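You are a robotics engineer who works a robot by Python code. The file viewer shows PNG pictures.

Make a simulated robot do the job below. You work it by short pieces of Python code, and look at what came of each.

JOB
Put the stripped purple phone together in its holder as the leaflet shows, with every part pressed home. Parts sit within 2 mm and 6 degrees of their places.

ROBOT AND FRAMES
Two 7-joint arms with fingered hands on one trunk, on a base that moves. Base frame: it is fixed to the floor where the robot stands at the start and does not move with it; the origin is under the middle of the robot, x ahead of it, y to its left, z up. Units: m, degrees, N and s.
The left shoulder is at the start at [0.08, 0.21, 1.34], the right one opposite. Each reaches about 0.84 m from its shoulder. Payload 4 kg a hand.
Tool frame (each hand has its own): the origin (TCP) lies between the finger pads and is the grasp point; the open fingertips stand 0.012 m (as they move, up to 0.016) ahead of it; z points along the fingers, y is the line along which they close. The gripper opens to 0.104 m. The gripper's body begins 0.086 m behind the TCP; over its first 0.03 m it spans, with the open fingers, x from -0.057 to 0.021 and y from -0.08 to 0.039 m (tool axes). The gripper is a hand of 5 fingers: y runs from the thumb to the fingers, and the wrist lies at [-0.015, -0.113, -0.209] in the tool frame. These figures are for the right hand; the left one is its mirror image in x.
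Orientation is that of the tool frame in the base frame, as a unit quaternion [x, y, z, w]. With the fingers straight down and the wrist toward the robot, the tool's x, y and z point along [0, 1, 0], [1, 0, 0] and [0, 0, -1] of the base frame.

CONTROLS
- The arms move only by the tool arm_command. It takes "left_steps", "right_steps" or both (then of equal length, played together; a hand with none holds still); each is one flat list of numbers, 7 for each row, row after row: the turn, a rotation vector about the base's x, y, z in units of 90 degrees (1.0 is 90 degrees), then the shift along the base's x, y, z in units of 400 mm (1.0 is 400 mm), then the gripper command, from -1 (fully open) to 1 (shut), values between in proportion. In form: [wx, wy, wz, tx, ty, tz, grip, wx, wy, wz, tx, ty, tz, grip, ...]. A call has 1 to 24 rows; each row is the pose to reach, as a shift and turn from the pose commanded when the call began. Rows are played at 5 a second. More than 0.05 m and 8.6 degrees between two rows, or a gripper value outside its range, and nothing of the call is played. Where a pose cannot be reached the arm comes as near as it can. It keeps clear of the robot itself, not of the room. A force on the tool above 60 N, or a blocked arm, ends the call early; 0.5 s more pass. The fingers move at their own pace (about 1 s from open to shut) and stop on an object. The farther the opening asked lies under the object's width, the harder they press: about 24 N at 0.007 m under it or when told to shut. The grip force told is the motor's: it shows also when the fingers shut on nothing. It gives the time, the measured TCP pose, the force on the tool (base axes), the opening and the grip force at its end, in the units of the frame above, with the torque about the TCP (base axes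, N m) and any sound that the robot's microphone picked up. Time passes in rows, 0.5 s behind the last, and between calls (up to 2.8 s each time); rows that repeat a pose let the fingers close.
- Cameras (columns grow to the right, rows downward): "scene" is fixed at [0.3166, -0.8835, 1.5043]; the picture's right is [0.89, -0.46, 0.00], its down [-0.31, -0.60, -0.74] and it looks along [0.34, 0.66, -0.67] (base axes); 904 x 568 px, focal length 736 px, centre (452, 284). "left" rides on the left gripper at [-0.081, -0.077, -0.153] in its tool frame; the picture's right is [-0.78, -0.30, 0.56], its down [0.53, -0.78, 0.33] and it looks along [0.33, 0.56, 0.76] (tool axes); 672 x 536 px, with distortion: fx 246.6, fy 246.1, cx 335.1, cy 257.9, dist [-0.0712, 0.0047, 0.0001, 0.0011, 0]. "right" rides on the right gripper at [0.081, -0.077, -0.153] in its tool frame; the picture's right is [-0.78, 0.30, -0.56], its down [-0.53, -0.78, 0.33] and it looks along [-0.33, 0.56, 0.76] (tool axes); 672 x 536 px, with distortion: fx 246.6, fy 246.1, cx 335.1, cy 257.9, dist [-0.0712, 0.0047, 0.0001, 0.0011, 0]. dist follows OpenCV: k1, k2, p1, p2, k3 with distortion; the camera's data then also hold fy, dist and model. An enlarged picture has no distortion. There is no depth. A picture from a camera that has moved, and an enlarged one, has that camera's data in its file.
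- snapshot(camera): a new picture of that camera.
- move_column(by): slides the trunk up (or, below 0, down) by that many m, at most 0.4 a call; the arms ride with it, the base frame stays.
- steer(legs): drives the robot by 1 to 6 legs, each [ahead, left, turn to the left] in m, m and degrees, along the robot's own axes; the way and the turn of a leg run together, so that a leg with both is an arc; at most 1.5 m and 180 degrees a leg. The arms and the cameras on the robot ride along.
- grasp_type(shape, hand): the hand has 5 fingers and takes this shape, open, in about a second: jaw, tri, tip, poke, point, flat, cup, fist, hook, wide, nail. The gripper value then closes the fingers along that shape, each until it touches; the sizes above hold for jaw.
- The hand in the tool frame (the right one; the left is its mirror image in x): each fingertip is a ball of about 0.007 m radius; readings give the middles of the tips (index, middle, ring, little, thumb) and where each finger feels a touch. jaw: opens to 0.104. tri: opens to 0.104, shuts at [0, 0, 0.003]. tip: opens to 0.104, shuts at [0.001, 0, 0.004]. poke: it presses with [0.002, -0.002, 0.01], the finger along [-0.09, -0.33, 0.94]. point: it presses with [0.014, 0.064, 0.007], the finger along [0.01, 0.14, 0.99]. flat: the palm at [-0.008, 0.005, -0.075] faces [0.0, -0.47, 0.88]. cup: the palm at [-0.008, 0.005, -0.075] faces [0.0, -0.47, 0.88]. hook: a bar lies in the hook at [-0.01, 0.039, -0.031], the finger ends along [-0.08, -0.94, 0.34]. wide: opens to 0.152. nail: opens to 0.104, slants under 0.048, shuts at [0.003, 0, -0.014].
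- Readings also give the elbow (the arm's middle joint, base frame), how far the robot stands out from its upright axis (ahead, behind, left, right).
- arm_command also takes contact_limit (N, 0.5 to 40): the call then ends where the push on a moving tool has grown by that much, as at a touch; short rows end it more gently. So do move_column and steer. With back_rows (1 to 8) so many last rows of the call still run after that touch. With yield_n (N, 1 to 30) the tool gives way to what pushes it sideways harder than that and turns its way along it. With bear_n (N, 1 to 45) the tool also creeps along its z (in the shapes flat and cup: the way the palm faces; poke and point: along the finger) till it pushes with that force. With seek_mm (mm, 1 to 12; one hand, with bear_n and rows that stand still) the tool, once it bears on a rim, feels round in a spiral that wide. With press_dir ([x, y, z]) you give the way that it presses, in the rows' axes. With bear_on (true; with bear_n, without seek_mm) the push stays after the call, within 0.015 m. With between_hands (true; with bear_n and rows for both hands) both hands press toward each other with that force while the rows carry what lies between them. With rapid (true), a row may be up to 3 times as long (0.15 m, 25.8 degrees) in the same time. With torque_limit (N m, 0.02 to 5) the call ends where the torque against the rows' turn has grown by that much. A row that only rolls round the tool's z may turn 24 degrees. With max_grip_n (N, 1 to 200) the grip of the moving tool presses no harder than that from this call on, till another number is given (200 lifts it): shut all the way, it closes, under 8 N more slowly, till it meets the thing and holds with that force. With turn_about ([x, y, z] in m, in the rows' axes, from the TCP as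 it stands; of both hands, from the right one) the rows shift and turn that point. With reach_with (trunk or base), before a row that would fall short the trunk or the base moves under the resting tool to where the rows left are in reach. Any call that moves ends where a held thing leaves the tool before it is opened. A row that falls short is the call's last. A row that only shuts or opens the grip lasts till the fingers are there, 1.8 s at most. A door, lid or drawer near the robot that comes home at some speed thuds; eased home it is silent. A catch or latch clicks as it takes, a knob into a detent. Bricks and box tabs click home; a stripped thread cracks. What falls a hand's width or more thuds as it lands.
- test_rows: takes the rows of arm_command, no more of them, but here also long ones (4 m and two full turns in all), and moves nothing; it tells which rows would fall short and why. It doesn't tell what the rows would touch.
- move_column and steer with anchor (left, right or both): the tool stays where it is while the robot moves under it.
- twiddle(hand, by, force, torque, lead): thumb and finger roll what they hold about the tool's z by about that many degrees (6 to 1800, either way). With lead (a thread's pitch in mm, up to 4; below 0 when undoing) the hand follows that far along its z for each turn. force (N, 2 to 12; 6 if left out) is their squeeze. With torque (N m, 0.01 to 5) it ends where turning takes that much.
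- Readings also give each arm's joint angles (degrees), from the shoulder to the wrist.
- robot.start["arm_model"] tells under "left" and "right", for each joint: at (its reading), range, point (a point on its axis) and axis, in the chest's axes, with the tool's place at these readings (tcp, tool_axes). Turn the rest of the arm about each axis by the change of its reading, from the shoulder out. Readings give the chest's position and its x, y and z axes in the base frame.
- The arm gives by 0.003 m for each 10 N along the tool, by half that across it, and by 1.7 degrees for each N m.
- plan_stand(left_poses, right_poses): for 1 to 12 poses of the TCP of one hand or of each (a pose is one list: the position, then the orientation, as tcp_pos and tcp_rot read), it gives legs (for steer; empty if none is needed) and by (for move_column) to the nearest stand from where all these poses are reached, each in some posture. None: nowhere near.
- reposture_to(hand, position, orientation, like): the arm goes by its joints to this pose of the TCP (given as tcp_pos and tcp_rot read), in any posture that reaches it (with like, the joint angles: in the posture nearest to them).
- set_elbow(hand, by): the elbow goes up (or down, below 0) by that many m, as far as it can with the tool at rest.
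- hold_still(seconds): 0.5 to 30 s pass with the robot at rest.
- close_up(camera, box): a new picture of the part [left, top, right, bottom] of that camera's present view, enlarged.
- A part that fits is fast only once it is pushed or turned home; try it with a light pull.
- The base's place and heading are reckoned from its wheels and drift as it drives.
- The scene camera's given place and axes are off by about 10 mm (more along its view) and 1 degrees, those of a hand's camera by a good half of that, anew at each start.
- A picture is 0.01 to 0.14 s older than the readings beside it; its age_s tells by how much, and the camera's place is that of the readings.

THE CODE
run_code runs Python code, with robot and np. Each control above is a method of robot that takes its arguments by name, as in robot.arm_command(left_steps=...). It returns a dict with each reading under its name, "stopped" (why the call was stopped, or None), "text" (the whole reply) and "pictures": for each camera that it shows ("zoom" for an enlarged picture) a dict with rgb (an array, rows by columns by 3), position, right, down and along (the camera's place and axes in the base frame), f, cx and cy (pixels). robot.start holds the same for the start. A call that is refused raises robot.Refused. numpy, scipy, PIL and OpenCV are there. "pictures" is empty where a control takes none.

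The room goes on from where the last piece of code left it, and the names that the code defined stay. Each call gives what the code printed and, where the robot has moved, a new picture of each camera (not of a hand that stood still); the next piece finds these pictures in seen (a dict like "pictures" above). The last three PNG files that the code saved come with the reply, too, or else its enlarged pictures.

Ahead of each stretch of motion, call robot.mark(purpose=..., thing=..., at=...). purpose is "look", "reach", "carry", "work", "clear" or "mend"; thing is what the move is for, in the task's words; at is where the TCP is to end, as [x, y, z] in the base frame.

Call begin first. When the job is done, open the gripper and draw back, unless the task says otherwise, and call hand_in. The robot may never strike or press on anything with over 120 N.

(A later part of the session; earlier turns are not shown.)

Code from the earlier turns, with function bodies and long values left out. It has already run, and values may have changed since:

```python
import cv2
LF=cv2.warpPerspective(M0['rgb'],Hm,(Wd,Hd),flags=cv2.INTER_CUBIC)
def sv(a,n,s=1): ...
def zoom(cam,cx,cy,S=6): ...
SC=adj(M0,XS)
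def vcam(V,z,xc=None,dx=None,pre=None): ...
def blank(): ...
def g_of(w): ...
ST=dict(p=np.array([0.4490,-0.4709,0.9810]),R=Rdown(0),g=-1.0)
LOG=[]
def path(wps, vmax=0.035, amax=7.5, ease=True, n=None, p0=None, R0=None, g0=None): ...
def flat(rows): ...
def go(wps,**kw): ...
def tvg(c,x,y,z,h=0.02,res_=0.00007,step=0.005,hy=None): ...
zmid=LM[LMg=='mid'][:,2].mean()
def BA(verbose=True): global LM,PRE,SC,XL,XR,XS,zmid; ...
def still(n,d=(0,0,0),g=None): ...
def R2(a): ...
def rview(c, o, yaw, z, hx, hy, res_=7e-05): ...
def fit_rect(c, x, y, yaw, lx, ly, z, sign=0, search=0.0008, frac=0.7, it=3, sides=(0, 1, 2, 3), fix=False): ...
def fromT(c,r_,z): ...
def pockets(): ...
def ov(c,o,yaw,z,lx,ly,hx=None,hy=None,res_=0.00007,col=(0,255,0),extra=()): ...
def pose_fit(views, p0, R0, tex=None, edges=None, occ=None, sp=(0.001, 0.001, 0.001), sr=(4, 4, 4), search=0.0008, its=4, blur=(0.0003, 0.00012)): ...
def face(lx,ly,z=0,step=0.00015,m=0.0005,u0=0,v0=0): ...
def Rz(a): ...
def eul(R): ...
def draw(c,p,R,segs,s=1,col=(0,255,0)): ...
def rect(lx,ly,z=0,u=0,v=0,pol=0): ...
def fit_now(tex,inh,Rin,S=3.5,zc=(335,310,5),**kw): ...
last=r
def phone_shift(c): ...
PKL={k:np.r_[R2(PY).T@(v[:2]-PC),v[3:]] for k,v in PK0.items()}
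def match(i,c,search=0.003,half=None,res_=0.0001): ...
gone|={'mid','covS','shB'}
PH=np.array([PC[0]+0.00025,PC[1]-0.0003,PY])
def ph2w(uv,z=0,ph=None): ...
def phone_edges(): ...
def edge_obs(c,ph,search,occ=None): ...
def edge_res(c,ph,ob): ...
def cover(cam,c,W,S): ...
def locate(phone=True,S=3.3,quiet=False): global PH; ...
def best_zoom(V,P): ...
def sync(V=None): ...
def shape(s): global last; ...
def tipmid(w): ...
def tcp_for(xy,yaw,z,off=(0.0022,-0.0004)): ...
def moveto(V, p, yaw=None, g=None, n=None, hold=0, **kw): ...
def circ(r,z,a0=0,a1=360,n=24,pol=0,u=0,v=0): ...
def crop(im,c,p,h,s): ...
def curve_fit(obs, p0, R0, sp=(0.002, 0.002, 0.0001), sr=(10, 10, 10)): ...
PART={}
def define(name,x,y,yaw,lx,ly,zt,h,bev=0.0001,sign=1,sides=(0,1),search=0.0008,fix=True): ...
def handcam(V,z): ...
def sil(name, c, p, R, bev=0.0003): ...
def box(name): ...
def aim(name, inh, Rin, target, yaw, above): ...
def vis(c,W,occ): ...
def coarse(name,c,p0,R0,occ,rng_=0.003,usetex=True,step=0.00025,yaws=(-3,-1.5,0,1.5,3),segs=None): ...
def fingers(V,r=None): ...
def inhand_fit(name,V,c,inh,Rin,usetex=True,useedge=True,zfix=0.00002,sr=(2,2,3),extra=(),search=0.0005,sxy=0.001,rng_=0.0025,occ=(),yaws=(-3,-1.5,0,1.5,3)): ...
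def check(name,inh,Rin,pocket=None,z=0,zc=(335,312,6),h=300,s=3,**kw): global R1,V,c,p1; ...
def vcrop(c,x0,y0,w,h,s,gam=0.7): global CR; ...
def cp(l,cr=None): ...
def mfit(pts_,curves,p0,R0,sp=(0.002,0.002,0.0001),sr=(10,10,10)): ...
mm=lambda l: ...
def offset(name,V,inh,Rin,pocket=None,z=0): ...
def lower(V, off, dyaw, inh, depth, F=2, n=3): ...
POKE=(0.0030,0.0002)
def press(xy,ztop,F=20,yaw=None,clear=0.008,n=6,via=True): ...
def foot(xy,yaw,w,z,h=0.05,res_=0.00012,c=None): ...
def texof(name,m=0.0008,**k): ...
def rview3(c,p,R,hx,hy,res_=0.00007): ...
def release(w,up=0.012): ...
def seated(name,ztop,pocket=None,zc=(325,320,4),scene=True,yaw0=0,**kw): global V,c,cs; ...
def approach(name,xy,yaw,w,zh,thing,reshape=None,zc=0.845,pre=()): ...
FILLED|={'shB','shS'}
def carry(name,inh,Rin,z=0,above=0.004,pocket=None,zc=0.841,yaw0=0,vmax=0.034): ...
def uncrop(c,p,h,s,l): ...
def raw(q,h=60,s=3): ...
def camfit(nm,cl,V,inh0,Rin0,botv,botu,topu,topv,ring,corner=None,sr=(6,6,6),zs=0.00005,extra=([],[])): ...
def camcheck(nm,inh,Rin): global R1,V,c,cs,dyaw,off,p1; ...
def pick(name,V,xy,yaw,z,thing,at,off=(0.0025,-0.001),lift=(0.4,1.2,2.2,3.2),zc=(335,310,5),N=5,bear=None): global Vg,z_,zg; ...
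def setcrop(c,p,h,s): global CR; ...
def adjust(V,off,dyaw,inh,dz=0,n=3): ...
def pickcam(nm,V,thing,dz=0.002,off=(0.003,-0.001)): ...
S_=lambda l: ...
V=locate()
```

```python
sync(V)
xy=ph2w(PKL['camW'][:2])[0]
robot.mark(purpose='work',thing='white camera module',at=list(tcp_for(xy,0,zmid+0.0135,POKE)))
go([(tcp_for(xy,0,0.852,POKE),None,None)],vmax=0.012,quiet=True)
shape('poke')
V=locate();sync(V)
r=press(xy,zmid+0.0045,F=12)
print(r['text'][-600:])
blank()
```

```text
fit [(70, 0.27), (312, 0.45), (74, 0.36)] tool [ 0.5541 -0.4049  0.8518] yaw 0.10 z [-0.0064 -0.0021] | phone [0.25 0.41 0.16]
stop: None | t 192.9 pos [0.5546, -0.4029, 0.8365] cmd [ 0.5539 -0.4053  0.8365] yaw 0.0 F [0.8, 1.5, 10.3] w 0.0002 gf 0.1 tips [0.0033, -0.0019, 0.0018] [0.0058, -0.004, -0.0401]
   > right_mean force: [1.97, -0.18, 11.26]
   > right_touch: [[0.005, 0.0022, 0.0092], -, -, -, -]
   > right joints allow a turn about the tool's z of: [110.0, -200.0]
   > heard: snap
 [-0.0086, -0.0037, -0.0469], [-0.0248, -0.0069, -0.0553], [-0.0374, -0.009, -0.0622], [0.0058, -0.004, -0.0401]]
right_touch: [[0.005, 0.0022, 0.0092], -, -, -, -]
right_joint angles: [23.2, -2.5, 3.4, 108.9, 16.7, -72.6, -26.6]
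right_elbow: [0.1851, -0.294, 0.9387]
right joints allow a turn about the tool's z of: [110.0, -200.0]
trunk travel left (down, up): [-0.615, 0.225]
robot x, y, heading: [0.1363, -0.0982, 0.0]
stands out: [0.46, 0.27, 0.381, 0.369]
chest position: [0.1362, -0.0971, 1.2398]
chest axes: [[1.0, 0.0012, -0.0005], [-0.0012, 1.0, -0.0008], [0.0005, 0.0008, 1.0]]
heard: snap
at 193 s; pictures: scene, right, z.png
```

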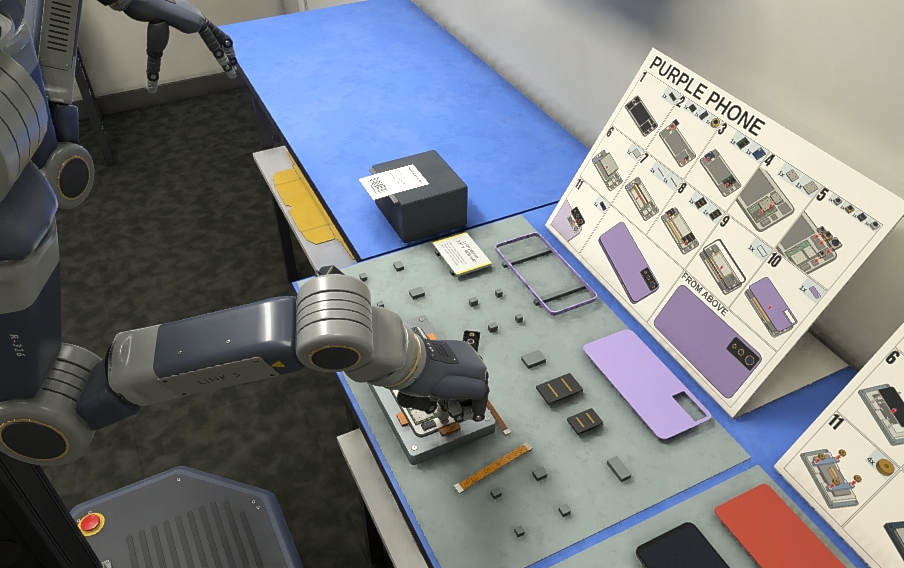

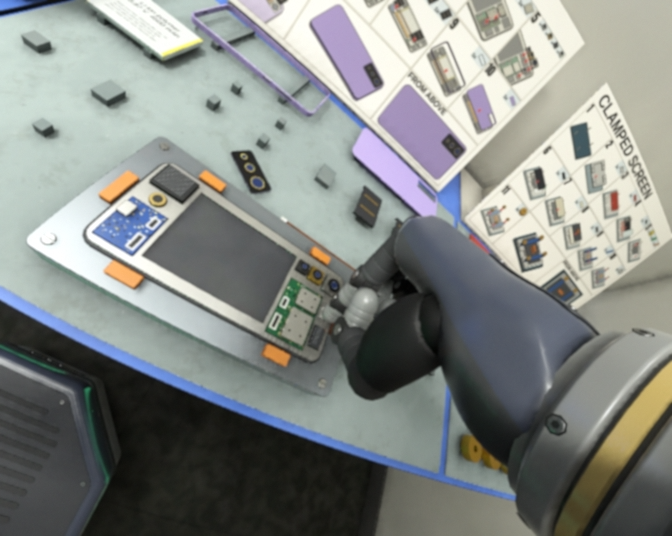

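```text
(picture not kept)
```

```python
FILLED.add('camW')
print(LF.shape)
sv(cv2.resize(LF,None,fx=0.55,fy=0.55,interpolation=cv2.INTER_AREA),'a.png')
zb=zmid-0.0104
sv(tvg(SC,0.722,-0.131,zb,h=0.05,res_=0.00012,step=0.01,hy=0.06),'b.png')
print(PART.keys())
```

```text
(1900, 3000, 3)
dict_keys(['ear', 'main', 'sub', 'shB', 'shS', 'camS', 'camB', 'camG', 'camW'])
at 193 s; pictures: a.png, b.png
```

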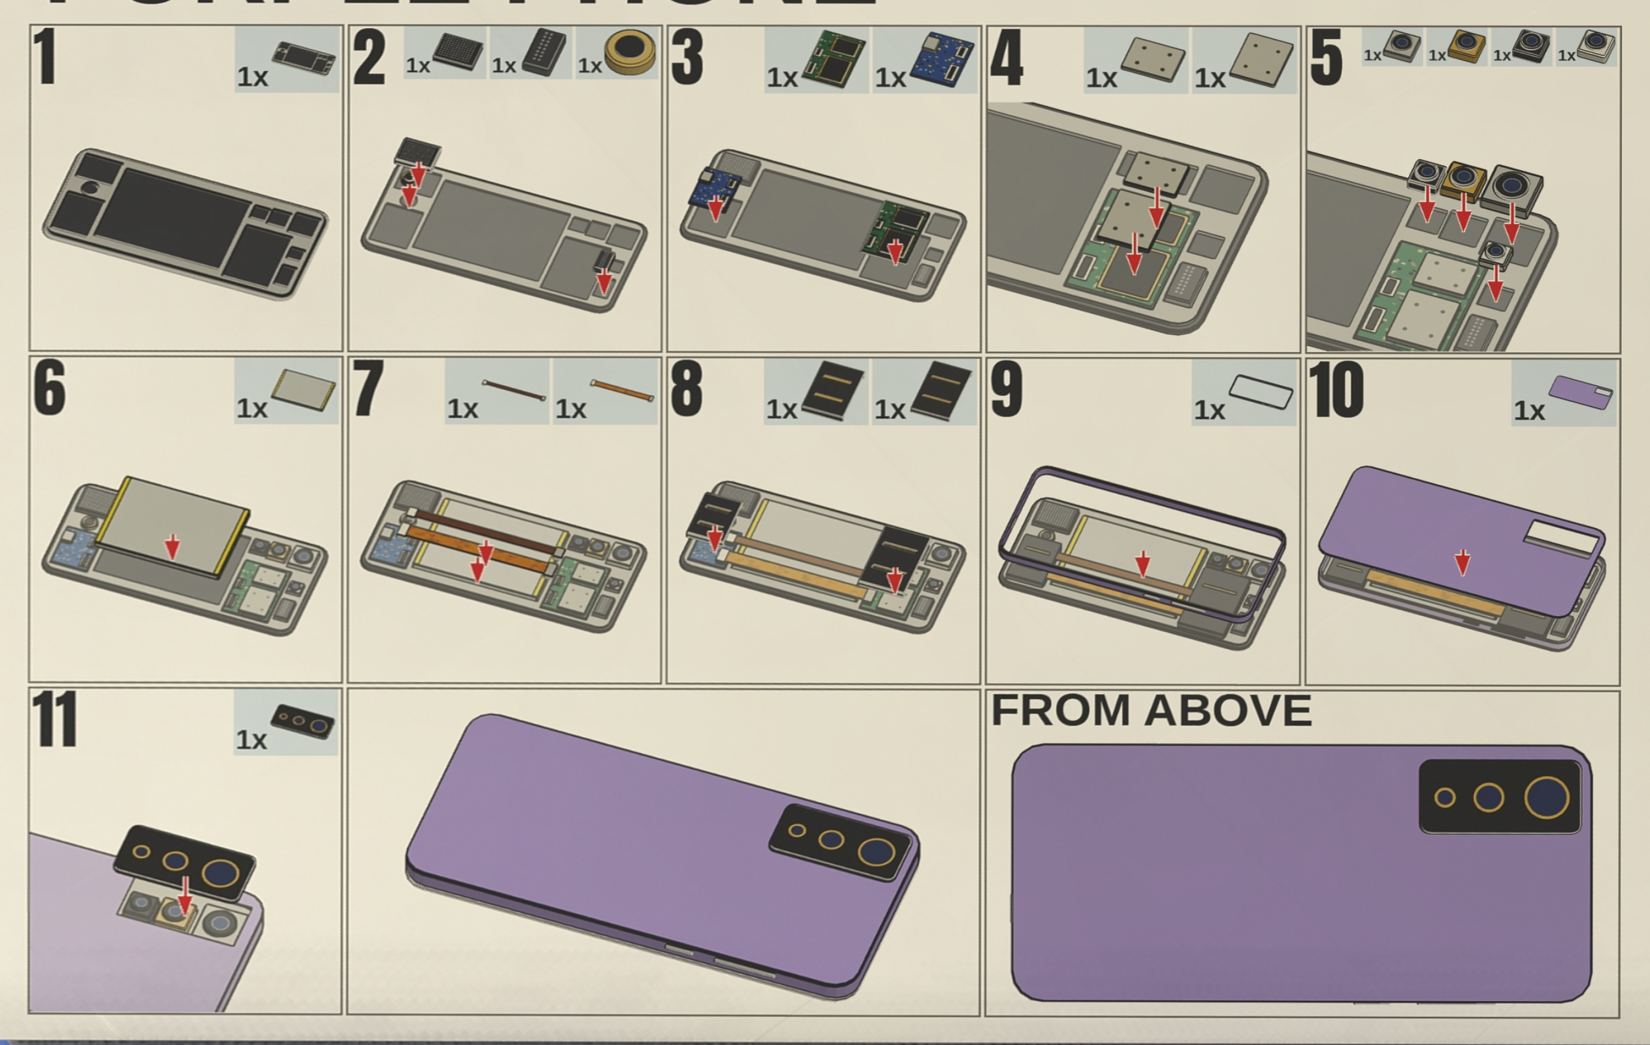

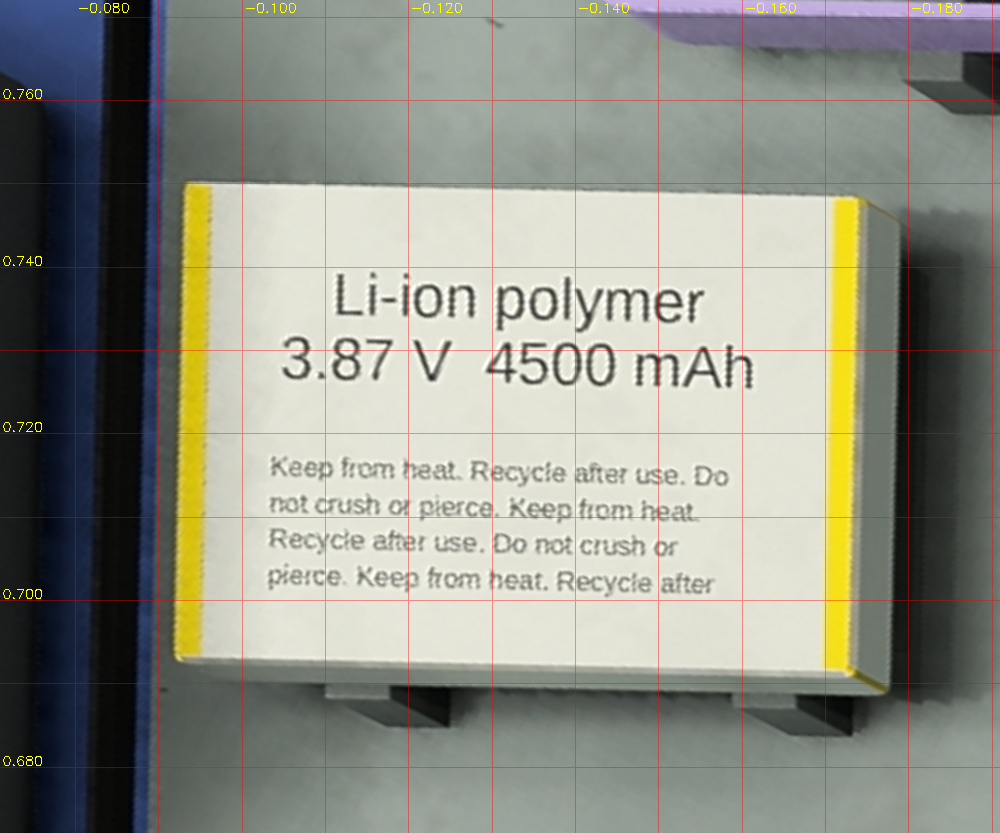

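```python
seenw=set()
for p,R,g,r in LOG:
    ft=np.array(r['right_fingertips']);k=(round(r['right_opening'],3) if 'right_opening' in r else None,round(g,2))
    if k in seenw: continue
    seenw.add(k)
    print('t%.0f'%r['time'] if 'time' in r else '', 'g %.2f'%g,'w',r.get('right_opening'),'gf',r.get('right_grip_force'),ft[0],ft[4],str(r.get('right_touch'))[:110])
print(list(LOG[-1][3].keys()))
print({k:(np.round(v['lx']*1000,1),np.round(v['ly']*1000,1),np.round(v['h']*1000,1)) for k,v in PART.items()})
blank()
```

```text
t14 g 0.13 w None gf None [ 0.0011  0.0297 -0.0137] [ 0.0004 -0.0301 -0.0141] None
t17 g 0.42 w None gf None [ 0.0022  0.0224 -0.0134] [ 0.002  -0.0231 -0.0153] None
t20 g 0.35 w None gf None [ 0.002   0.0239 -0.0146] [ 0.0015 -0.0236 -0.015 ] None
t23 g 1.00 w None gf None [ 0.0025  0.0171 -0.0132] [ 0.0025 -0.0181 -0.0149] [[0.0008, 0.0112, -0.0089], None, None, None, [0.0001, -0.0126, -0.0096]]
t31 g 0.44 w None gf None [ 0.0022  0.0211 -0.0135] [ 0.002  -0.0226 -0.0149] None
t32 g 0.94 w None gf None [ 0.0029  0.0101 -0.0132] [ 0.0023 -0.0157 -0.015 ] None
t41 g 0.46 w None gf None [ 0.0031  0.021  -0.0128] [ 0.0023 -0.0221 -0.0149] None
t50 g 0.63 w None gf None [ 0.0028  0.0177 -0.0139] [ 0.0023 -0.0212 -0.0157] None
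t58 g 0.79 w None gf None [ 0.0024  0.0122 -0.0133] [ 0.0015 -0.0152 -0.0141] None
t60 g 0.71 w None gf None [ 0.0028  0.0148 -0.0129] [ 0.0015 -0.0152 -0.0141] None
t72 g -1.00 w None gf None [ 0.0023 -0.0003  0.003 ] [ 0.0054 -0.0035 -0.0409] None
t92 g 0.38 w None gf None [ 0.0023  0.0243 -0.0144] [ 0.0023 -0.0241 -0.0151] None
t104 g 0.50 w None gf None [ 0.0032  0.0195 -0.0129] [ 0.0039 -0.0209 -0.015 ] None
t120 g 0.56 w None gf None [ 0.003   0.0177 -0.0144] [ 0.0019 -0.0212 -0.0162] None
t128 g 0.54 w None gf None [ 0.003   0.0189 -0.014 ] [ 0.0016 -0.0194 -0.0147] None
t131 g 0.69 w None gf None [ 0.0032  0.0146 -0.0123] [ 0.0024 -0.0159 -0.0148] None
t141 g 0.77 w None gf None [ 0.0039  0.0133 -0.0126] [ 0.0025 -0.0137 -0.0147] None
t152 g 0.73 w None gf None [ 0.003   0.0143 -0.0125] [ 0.0031 -0.0155 -0.015 ] None
t165 g 0.65 w None gf None [ 0.0036  0.0173 -0.0136] [ 0.0022 -0.0174 -0.0148] None
t187 g 0.81 w None gf None [ 0.003   0.0128 -0.0143] [ 0.0018 -0.0125 -0.0151] None
['stopped', 'text', 'time', 'left_tcp_pos', 'left_tcp_rot', 'left_wrist_force', 'left_mean force', 'left_moment', 'left_gripper_width', 'left_gripper_force', 'left_shape', 'left_fingertips', 'left_joint angles', 'left_elbow', 'right_tcp_pos', 'right_tcp_rot', 'right_wrist_force', 'right_mean force', 'right_moment', 'right_gripper_width', 'right_gripper_force', 'right_shape', 'right_fingertips', 'right_touch', 'right_joint angles', 'right_elbow', "right joints allow a turn about the tool's z of", 'trunk travel left (down, up)', 'robot x, y, heading', 'stands out', 'chest position', 'chest axes', 'heard']
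{'ear': (np.float64(16.0), np.float64(9.0), np.float64(4.0)), 'main': (np.float64(43.6), np.float64(29.6), np.float64(2.0)), 'sub': (np.float64(31.0), np.float64(23.8), np.float64(2.1)), 'shB': (np.float64(22.0), np.float64(18.0), np.float64(1.8)), 'shS': (np.float64(14.0), np.float64(18.0), np.float64(1.8)), 'camS': (np.float64(10.0), np.float64(10.0), np.float64(4.0)), 'camB': (np.float64(15.7), np.float64(15.7), np.float64(4.5)), 'camG': (np.float64(12.0), np.float64(12.0), np.float64(4.1)), 'camW': (np.float64(8.8), np.float64(8.8), np.float64(3.2))}
at 193 s; pictures: z.png
```

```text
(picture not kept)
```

```python
pw=None
for p,R,g,r in LOG:
    if g>0.99:
        ft=np.array(r['right_fingertips']);w=r['right_gripper_width']
        if pw is not None and abs(w-pw)<0.0005: continue
        pw=w;print('t%.0f'%r['time'],'w',w,'gf',r['right_gripper_force'],ft[0],ft[4],r['right_touch'][0],r['right_touch'][4])
r=LOG[0][3];print(r['right_shape'],r['right_fingertips'],r['right_gripper_width'])
print(robot.start['text'][:1500])
P=define('bat',0.7213,-0.1333,-1.2,0.0576,0.0816,zb,0.0047,sign=-1,fix=False)
sv(ov(SC,P['p'],P['yaw'],zb,0.0576,0.0816,res_=0.0001),'a.png')
```

```text
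t23 w 0.0204 gf 4.7 [ 0.0025  0.0171 -0.0132] [ 0.0025 -0.0181 -0.0149] [0.0008, 0.0112, -0.0089] [0.0001, -0.0126, -0.0096]
t29 w 0.0199 gf 4.4 [ 0.0025  0.0171 -0.0132] [ 0.0025 -0.0181 -0.0149] [0.0002, 0.0121, -0.0091] [0.0001, -0.0127, -0.0076]
t36 w 0.0188 gf 5.1 [ 0.0035  0.0163 -0.0133] [ 0.0029 -0.0181 -0.0152] [0.0001, 0.0109, -0.0082] [-0.001, -0.0135, -0.0064]
t38 w 0.0183 gf 4.5 [ 0.0029  0.0172 -0.0133] [ 0.0029 -0.0181 -0.0152] [-0.0015, 0.0119, -0.0083] [-0.0009, -0.0123, -0.0076]
t52 w 0.0025 gf 4.5 [ 0.0045  0.0065 -0.0125] [ 0.0026 -0.0135 -0.0154] [0.0035, 0.0016, -0.0072] [0.0028, -0.0082, -0.007]
t53 w 0.002 gf 4.7 [ 0.0045  0.0065 -0.0125] [ 0.0026 -0.0135 -0.0154] [0.0031, 0.002, -0.0073] [0.0018, -0.0072, -0.0073]
t63 w 0.0034 gf 4.8 [ 0.0042  0.0072 -0.0134] [ 0.0036 -0.0129 -0.0149] [0.0014, 0.002, -0.0077] [0.0002, -0.0066, -0.0083]
t85 w 0.0241 gf 5.3 [ 0.0017  0.019  -0.0132] [ 0.0024 -0.0209 -0.0143] [-0.0021, 0.0135, -0.0082] [0.0001, -0.0167, -0.0077]
t97 w 0.0184 gf 5.1 [ 0.0028  0.0157 -0.0128] [ 0.0031 -0.0182 -0.0153] [-0.0016, 0.0113, -0.0074] [-0.001, -0.0125, -0.0081]
t122 w 0.0173 gf 5.1 [ 0.0022  0.0162 -0.0144] [ 0.0034 -0.0174 -0.0149] [-0.0019, 0.009, -0.0075] [-0.001, -0.0117, -0.007]
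t133 w 0.0082 gf 5.2 [ 0.003   0.0108 -0.0137] [ 0.0029 -0.0138 -0.015 ] [-0.0005, 0.0057, -0.0071] [-0.0007, -0.0083, -0.0067]
t134 w 0.0075 gf 5.0 [ 0.004   0.0113 -0.0132] [ 0.0029 -0.0138 -0.015 ] [-0.0015, 0.0063, -0.0071] [-0.0011, -0.0078, -0.0062]
t143 w 0.0056 gf 5.3 [ 0.0038  0.0088 -0.0139] [ 0.0032 -0.0123 -0.016 ] [-0.0002, 0.0025, -0.0091] [0.0033, -0.007, -0.0083]
t144 w 0.005 gf 5.5 [ 0.0038  0.0088 -0.0139] [ 0.0025 -0.0129 -0.0151] [0.0008, 0.0028, -0.0086] [0.0015, -0.0068, -0.0069]
t154 w 0.0075 gf 5.4 [ 0.0046  0.0098 -0.0135] [ 0.0027 -0.0128 -0.0162] [-0.0011, 0.0051, -0.0083] [-0.0015, -0.0067, -0.0077]
t155 w 0.0064 gf 4.9 [ 0.0042  0.01   -0.014 ] [ 0.0016 -0.0128 -0.0149] [-0.0009, 0.0042, -0.0079] [-0.0007, -0.0074, -0.007]
t167 w 0.0103 gf 5.3 [ 0.0026  0.0118 -0.0128] [ 0.0032 -0.0148 -0.0147] [-0.0009, 0.0064, -0.0082] [-0.0001, -0.0088, -0.0075]
t172 w 0.011 gf 4.9 [ 0.0026  0.0118 -0.0128] [ 0.0032 -0.0148 -0.0147] [-0.0005, 0.0075, -0.0081] [-0.0017, -0.009, -0.0072]
t179 w 0.0043 gf 4.8 [ 0.0043  0.0083 -0.0141] [ 0.0032 -0.0125 -0.0152] [-0.0005, 0.0025, -0.0084] [-0.0009, -0.0076, -0.0077]
t185 w 0.0037 gf 1.1 [ 0.004   0.0069 -0.0132] [ 0.0019 -0.0121 -0.0144] [0.0018, 0.0104, -0.008] [-0.0002, -0.007, -0.008]
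nail [[0.0011, 0.0297, -0.0137], [-0.0087, -0.0048, -0.0473], [-0.0249, -0.0071, -0.0554], [-0.0355, -0.0082, -0.0618], [0.0004, -0.0301, -0.0141]] 0.0438
time: 0.0
left_tcp_pos: [0.4727, -0.0533, 1.0935]
left_tcp_rot: [0.707, 0.707, -0.001, -0.001]
left_wrist_force: [-0.5, -0.8, 0.8]
left_moment: [-0.01, 0.0, 0.0]
left_gripper_width: 0.1036
left_gripper_force: 0.0
left_shape: jaw
left_fingertips: [[-0.0055, 0.0583, 0.0033], [0.0108, 0.0591, 0.0035], [0.0282, 0.0602, 0.0004], [0.0423, 0.0571, -0.0182], [-0.0004, -0.0589, 0.0023]]
left_joint angles: [-36.8, 36.7, -6.5, 95.8, -20.9, -102.9, 32.9]
left_elbow: [0.2142, 0.1126, 1.0885]
right_tcp_pos: [0.3132, -0.3726, 1.0803]
right_tcp_rot: [0.708, 0.706, -0.001, -0.001]
right_wrist_force: [0.0, -0.9, 1.0]
right_moment: [0.01, -0.02, -0.02]
right_gripper_width: 0.1038
right_gripper_force: 0.0
right_shape: jaw
right_fingertips: [[0.0062, 0.0577, 0.0026], [-0.0103, 0.0589, 0.0038], [-0.0288, 0.0592, -0.0005], [-0.0428, 0.0567, -0.0181], [-0.0014, -0.0589, 0.0021]]
right_joint angles: [56.0, 12.3, 0.5, 129.9, 33.6, -115.3, -34.5]
right_elbow: [0.1063, -0.2431, 1.042]
trunk travel left (down, up): [-0.715, 0.125]
robot x, y, heading: [0.0017, 0.0008, 0.1]
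stands out: [0.549, 0.27, 0.299, 0.437]
chest position: [0.0029, -0.0011, 1.3403]
chest axes: [[1.0, 0.0, -0.0018], [0.0, 1.0, 0.0011], [0.0018, -0.0011, 1.0]]
bat [ 720.74 -133.18   -1.3    57.12   81.46] 0.017
at 193 s; pictures: a.png
```

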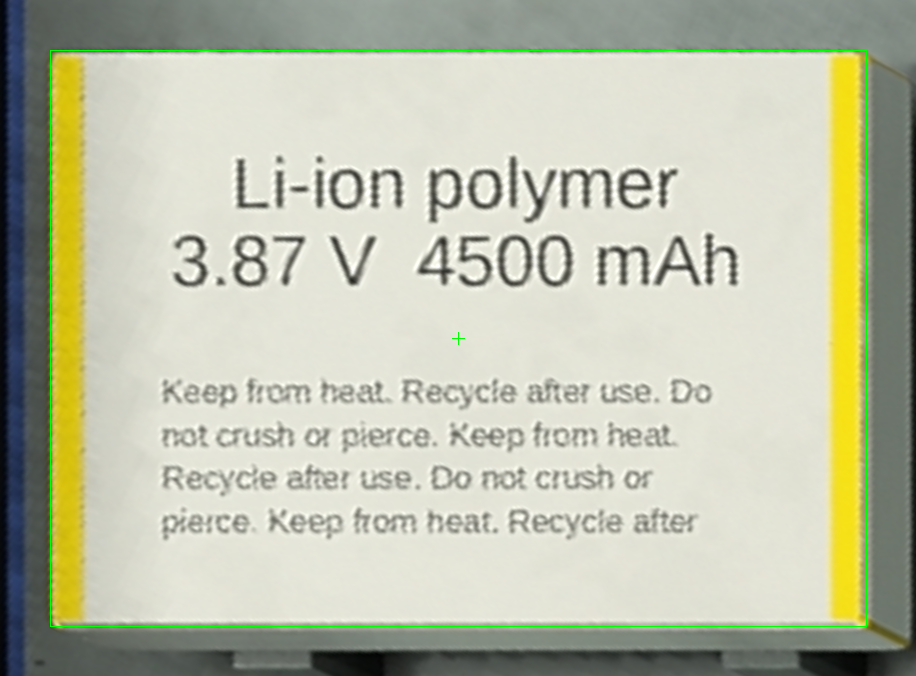

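```python
P['lx']=0.0574
sv(foot(P['p'][:2],-1.3,0.062,zb,h=0.075,res_=0.00016),'a.png')
sv(tvg(SC,0.805,-0.22,zb,h=0.055,res_=0.00014,step=0.01,hy=0.1),'b.png')
rows=path([(np.r_[ST['p'][:2],0.86],None,None),(tcp_for(P['p'],-1.3,0.85),-1.3,None),(tcp_for(P['p'],-1.3,0.806),-1.3,None)])
print(robot.test_rows(right_steps=flat(rows))['text'][:400])
```

```text
every row is in reach
right fingertips at the last pose, as now bent (base frame): [[0.718, -0.132, 0.803], [0.716, -0.144, 0.852], [0.713, -0.16, 0.86], [0.71, -0.172, 0.867], [0.716, -0.129, 0.847]]
at 193 s; pictures: scene, a.png, b.png
```

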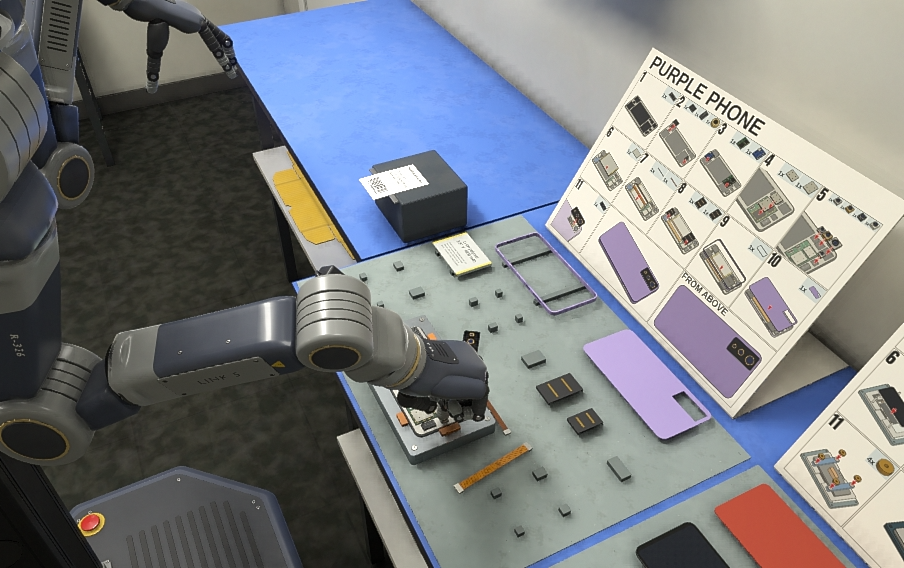

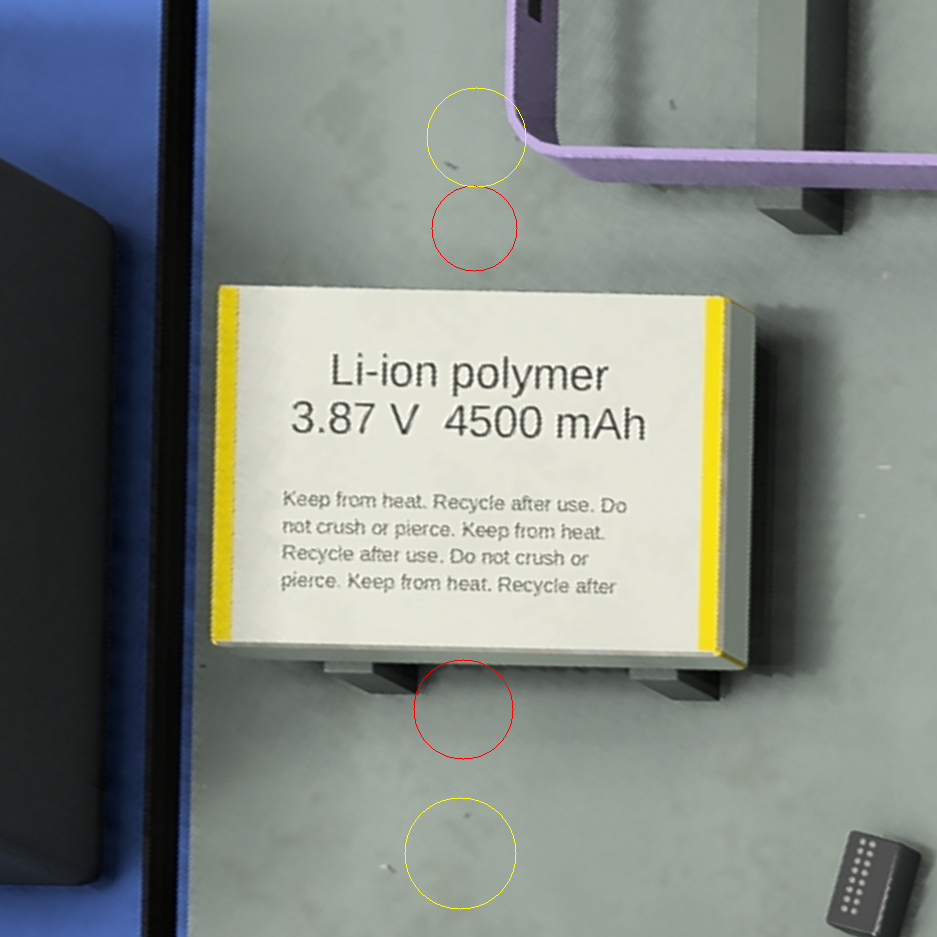

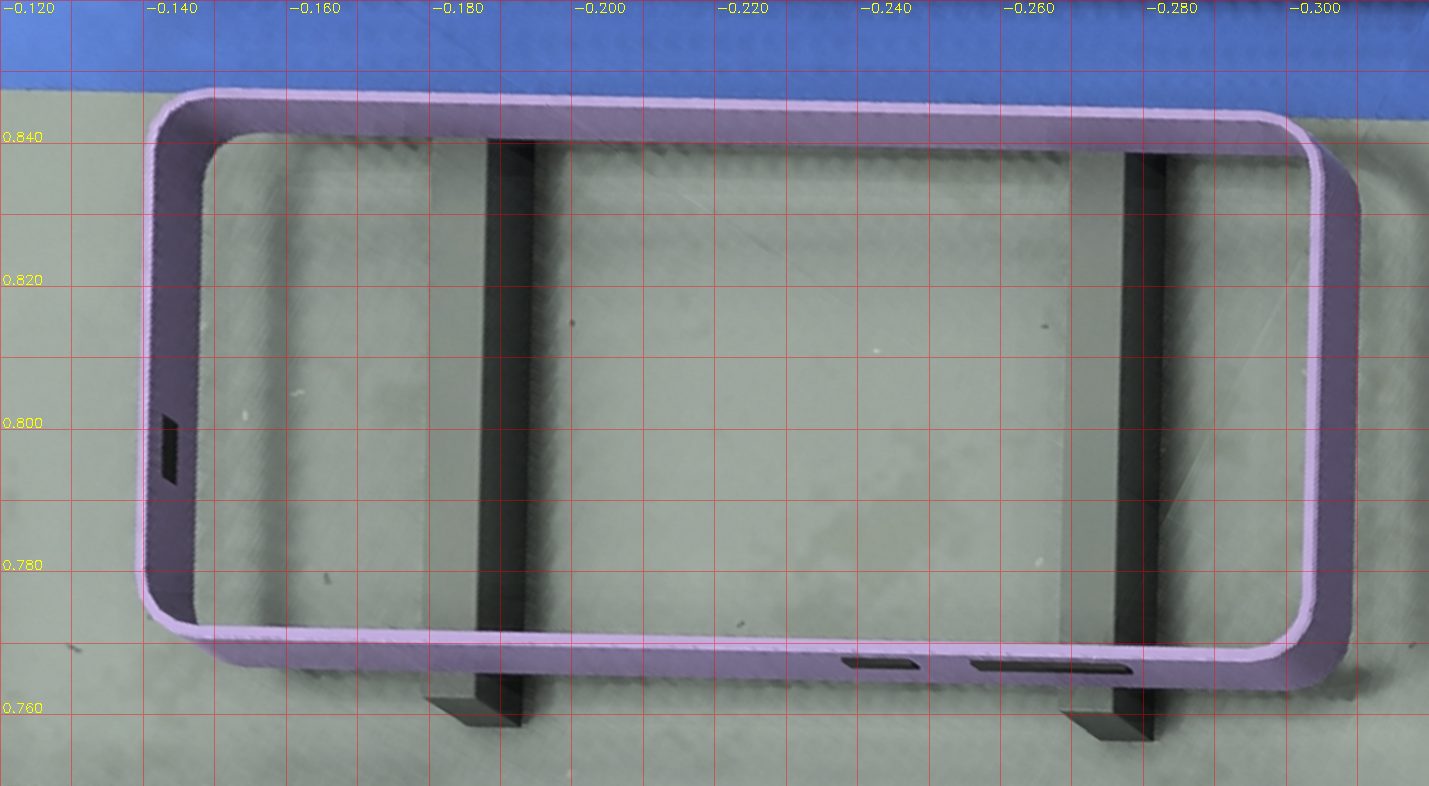

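```python
P=PART['bat']
approach('bat',P['p'][:2],-1.3,0.061,zb+0.003,'battery',reshape='nail',zc=0.855)
V=locate();c=vcam(V,zoom('right',325,320,2.6))
print(last['right_fingertips'])
sv(draw(c,P['p'],Rz(P['yaw']),box('bat'),2),'a.png')
```

```text
stop: None | t 199.5 pos [0.7203, -0.1359, 0.8173] cmd [ 0.7211 -0.1354  0.8174] yaw -1.1 F [-0.5, 0.3, 0.3] w 0.0613 gf 0.1 tips [-0.0004, 0.0385, -0.0036] [-0.0005, -0.0393, -0.0053]
   > right joints allow a turn about the tool's z of: [80.0, -110.0]
fit [(38, 0.18), (211, 0.39)] tool [ 0.7212 -0.1369  0.8171] yaw -0.97 z [-0.0024 -0.0014] | phone [0.06 0.4  0.09]
[[-0.0004, 0.0385, -0.0036], [-0.0086, -0.0037, -0.0469], [-0.0248, -0.0069, -0.0553], [-0.0363, -0.0082, -0.0614], [-0.0005, -0.0393, -0.0053]]
at 200 s; pictures: scene, right, a.png
```

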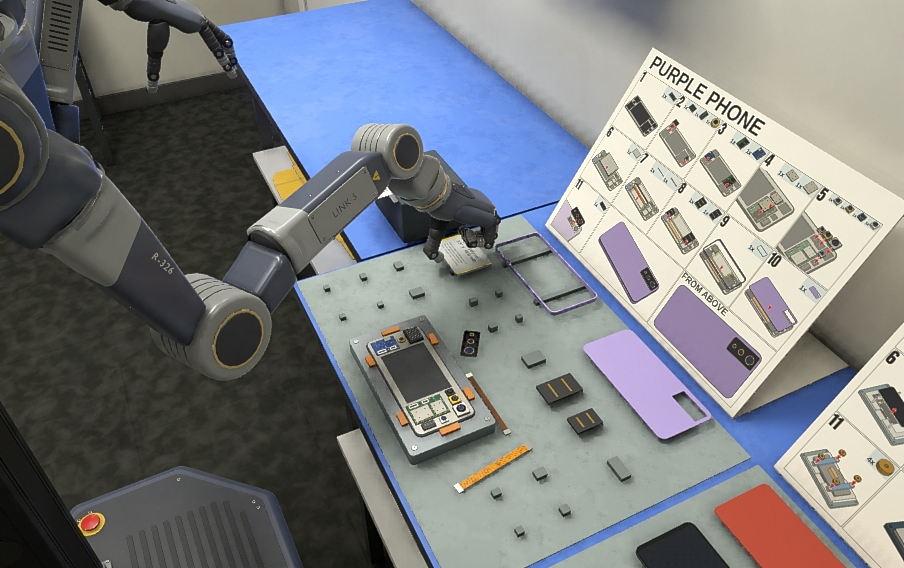

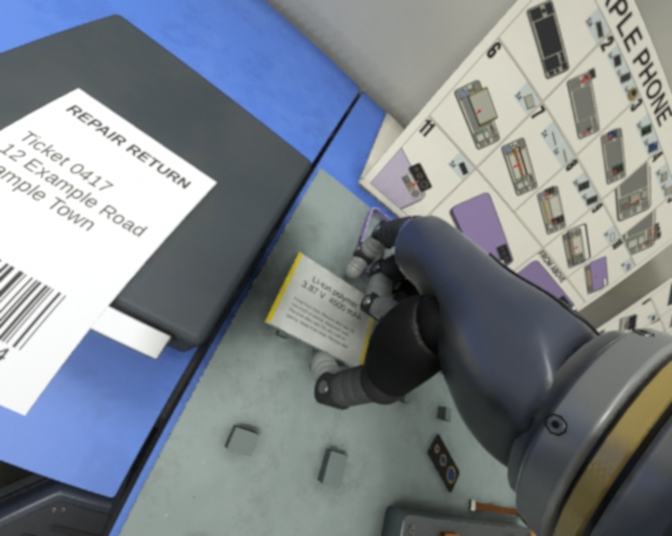

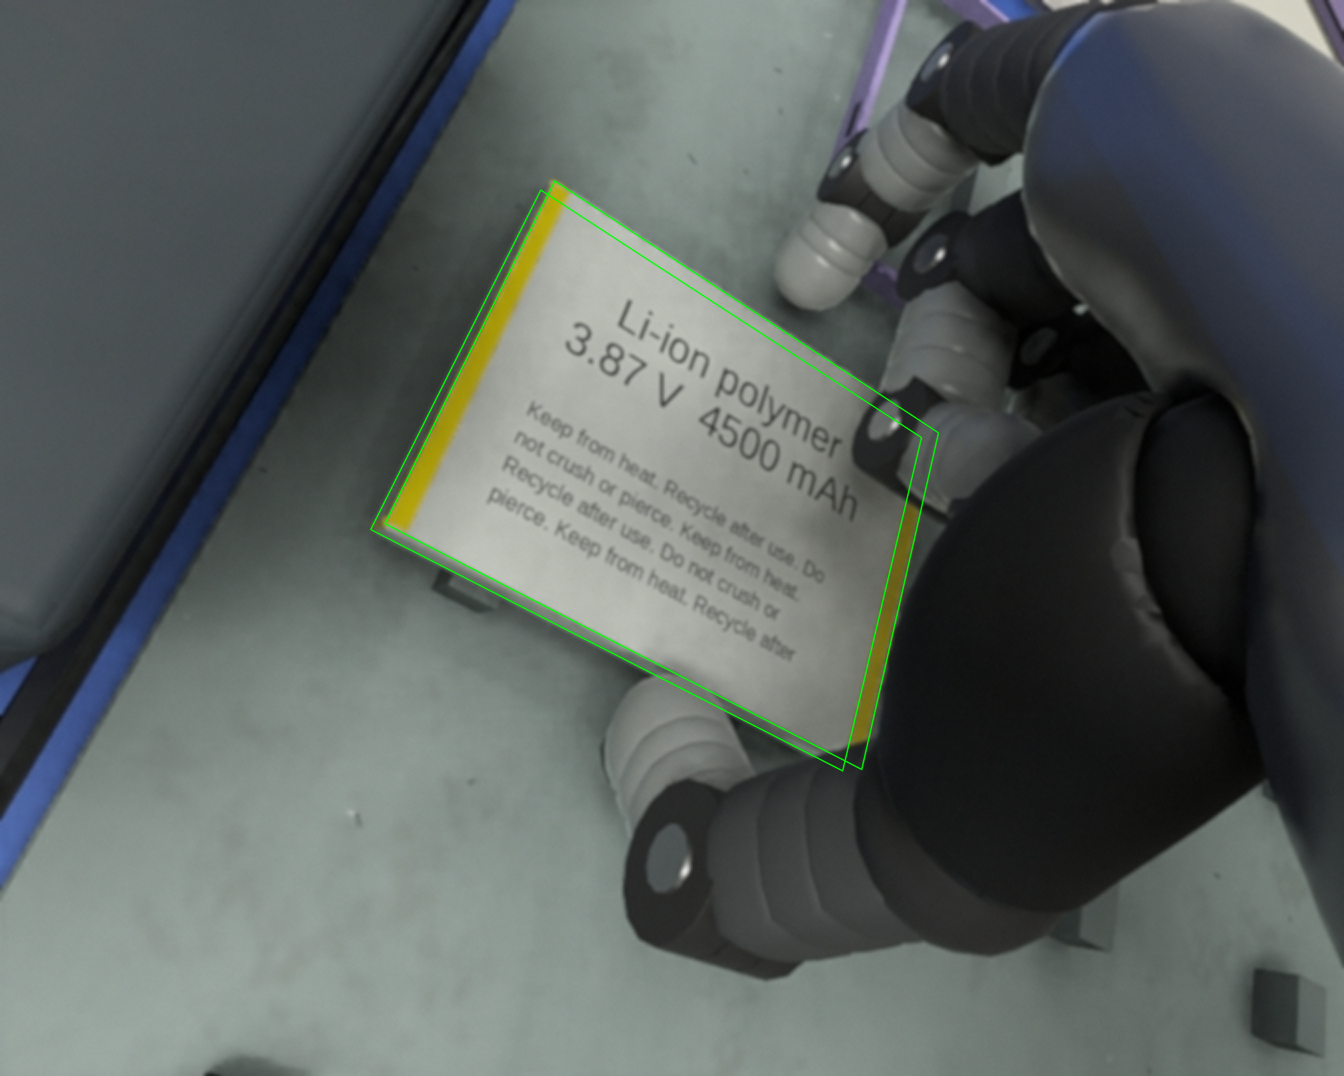

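```python
sync(V);OFFT=(-0.001,-0.0005)
robot.mark(purpose='reach',thing='battery',at=list(tcp_for(P['p'],-1.3,zb+0.006,OFFT)))
go([(tcp_for(P['p'],-1.3,0.833,OFFT),None,None)],vmax=0.01,quiet=True)
shape('tri')
go([(tcp_for(P['p'],-1.3,0.831,OFFT),None,g_of(0.07)),(tcp_for(P['p'],-1.3,zb+0.011,OFFT),None,g_of(0.065))],n=5)
V=locate();c=vcam(V,zoom('right',325,320,2.6))
print(last['right_fingertips'])
sv(draw(c,P['p'],Rz(P['yaw']),box('bat'),2),'a.png')
```

```text
stop: None | t 203.0 pos [0.7219, -0.13, 0.8238] cmd [ 0.7213 -0.1322  0.8254] yaw -1.1 F [0.2, -0.1, 0.1] w 0.0643 gf 0.1 tips [0.0088, 0.0386, 0.0044] [-0.0005, -0.0396, 0.0026]
   > right joints allow a turn about the tool's z of: [80.0, -110.0]
fit [(38, 0.18), (212, 0.38)] tool [ 0.7221 -0.1326  0.8248] yaw -0.97 z [-0.0017 -0.0009] | phone [0.06 0.4  0.09]
[[0.0088, 0.0386, 0.0044], [-0.0086, 0.0406, 0.0039], [-0.0248, -0.0069, -0.0553], [-0.0363, -0.0082, -0.0614], [-0.0005, -0.0396, 0.0026]]
at 203 s; pictures: scene, right, a.png
```

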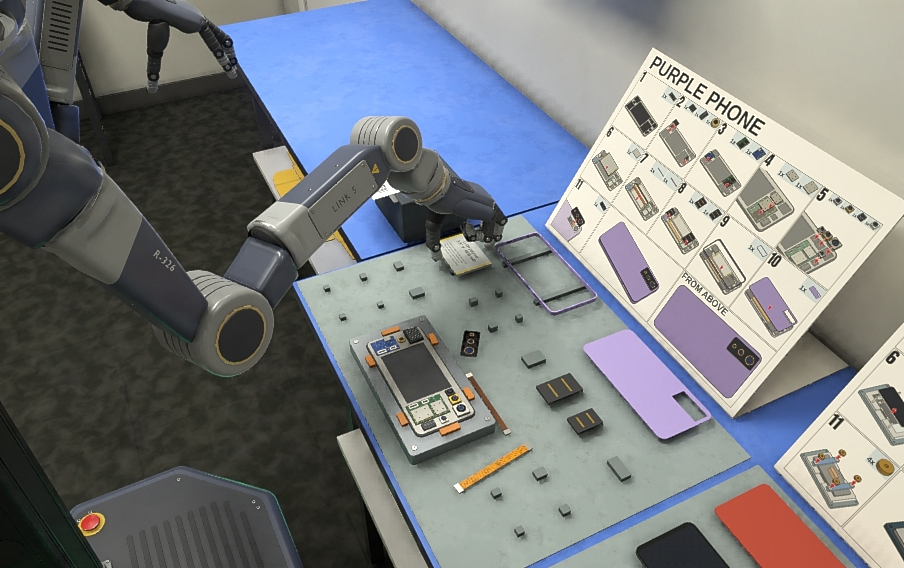

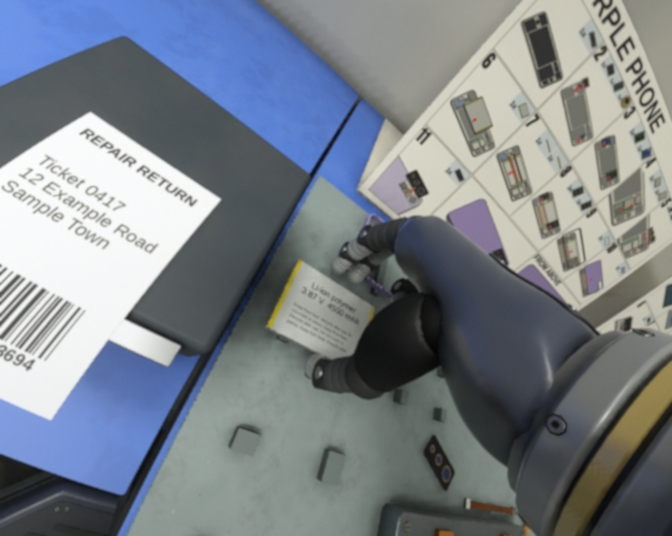

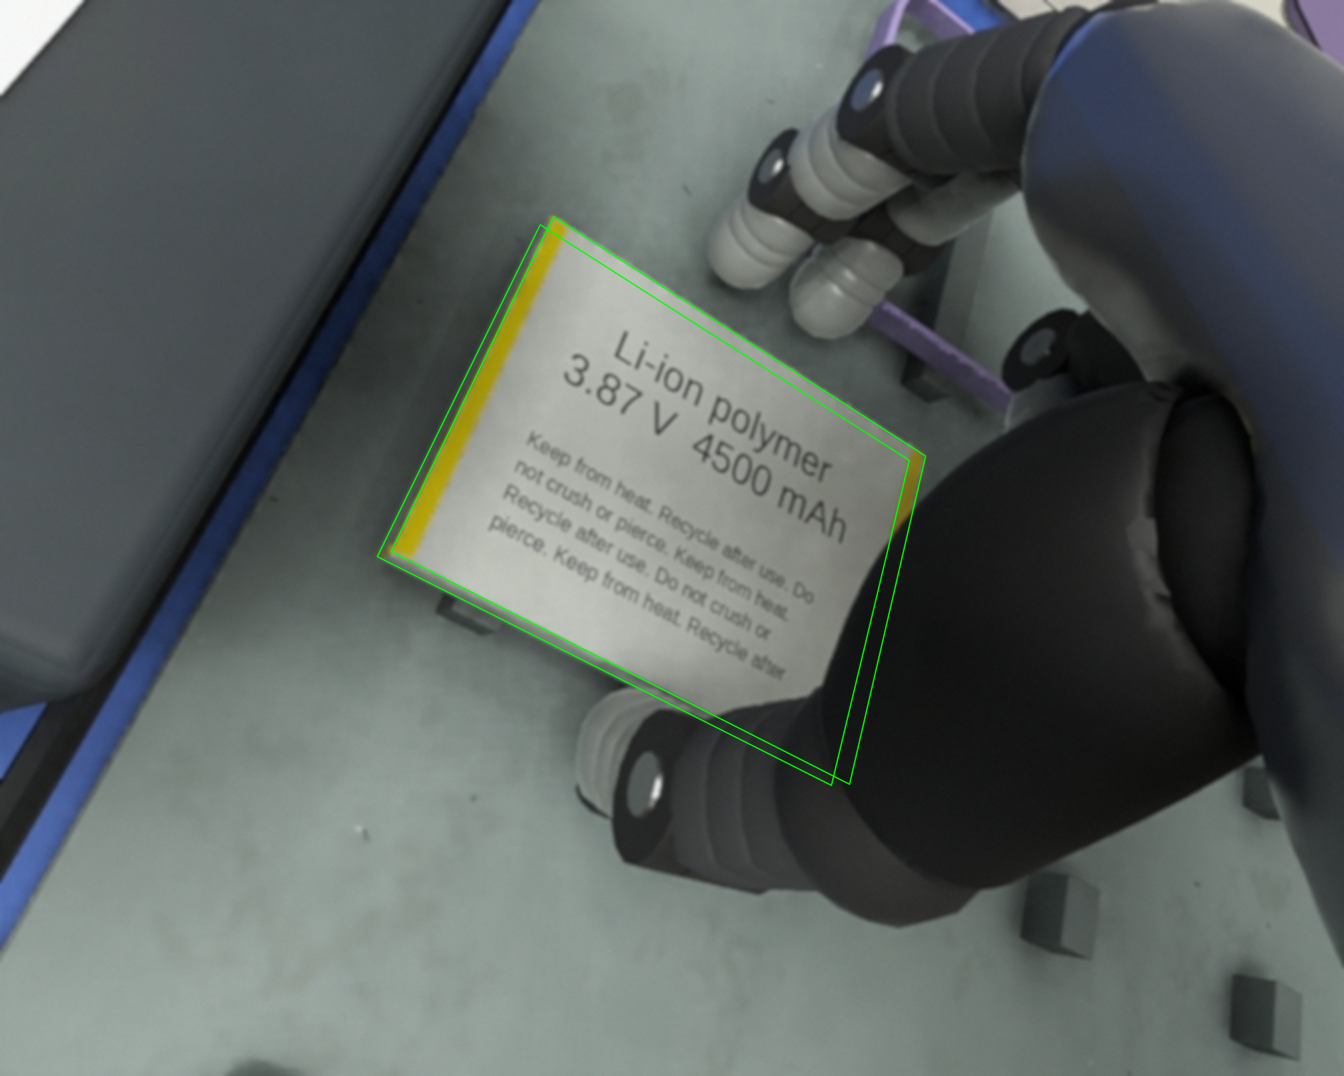

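```python
tgt=ph2w(PKL['bat'][:2])[0]
inh,Rin=pick('bat',V,P['p'],-1.3,0.8207,'battery',np.r_[tgt[:2],zmid+0.0095],off=(-0.0003,0.0),lift=(0.3,1.0,2.0,3.0),zc=(325,320,2.6),N=7)
print(inh,last['right_touch'],last['right_fingertips'])
V=locate();c=vcam(V,z_)
p1,R1,inh,Rin=inhand_fit('bat',V,c,inh,Rin,zfix=0.001,occ=[(V['p']+V['R'].apply(q),r_) for q,r_ in (([-0.01,-0.03,-0.06],0.022),([-0.0,-0.045,-0.025],0.011))],rng_=0.002,yaws=(-2,0,2))
sv(draw(c,p1,R1,box('bat'),2),'a.png')
```

```text
stop: None | t 204.0 pos [0.7184, -0.1313, 0.8208] cmd [ 0.7208 -0.1329  0.8207] yaw -1.1 F [-0.2, 0.0, -0.2] w 0.0643 gf 0.1 tips [0.0088, 0.0386, 0.0044] [-0.0005, -0.0396, 0.0026]
   > right joints allow a turn about the tool's z of: [80.0, -110.0]
stop: None | t 205.3 pos [0.7196, -0.1303, 0.823] cmd [ 0.7208 -0.1329  0.8207] yaw -1.0 F [-0.8, 0.5, 4.9] w 0.046 gf 6.4 tips [0.009, 0.0296, 0.0037] [-0.0006, -0.0283, 0.0013]
   > right_mean force: [0.35, -0.09, 1.13]
   > right_touch: [[0.0089, 0.028, 0.01], [-0.0091, 0.0282, 0.0103], -, -, [-0.0023, -0.0293, 0.0102]]
   > right joints allow a turn about the tool's z of: [80.0, -110.0]
fit [(30, 0.2)] tool [ 0.7204 -0.1317  0.8235] yaw -0.96 z [ 0.0011 -0.0003] | phone [0.06 0.4  0.09]
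stop: None | t 206.5 pos [0.7201, -0.1322, 0.8455] cmd [ 0.7204 -0.1317  0.8475] yaw -1.0 F [-0.4, 0.5, 0.4] w 0.0435 gf 7.2 tips [0.0087, 0.0269, 0.0039] [0.0, -0.0276, 0.0034]
   > right_touch: [[0.0131, 0.0284, 0.0108], [-0.0059, 0.0273, 0.0101], -, -, [-0.005, -0.031, 0.0104]]
   > right joints allow a turn about the tool's z of: [90.0, -110.0]
[-0.0015  0.0004  0.0091] [[0.0131, 0.0284, 0.0108], [-0.0059, 0.0273, 0.0101], None, None, [-0.005, -0.031, 0.0104]] [[0.0087, 0.0269, 0.0039], [-0.0085, 0.0292, 0.0039], [-0.0256, -0.005, -0.0652], [-0.0375, -0.0058, -0.0712], [0.0, -0.0276, 0.0034]]
fit [(34, 0.43), (18, 0.69), (215, 0.36)] tool [ 0.7211 -0.1327  0.8454] yaw -1.09 z [-0.0012 -0.0007] | phone [0.07 0.39 0.08]
coarse [ 1.21 -2.    0.25  2.  ]
[(('tex', 0, 16146), 0.21), (('edge', 0, 20), 0.62)]
bat in hand [-1.02 -1.97  9.  ] ypr [-0.76  0.14  0.12]
at 207 s; pictures: scene, right, a.png
```

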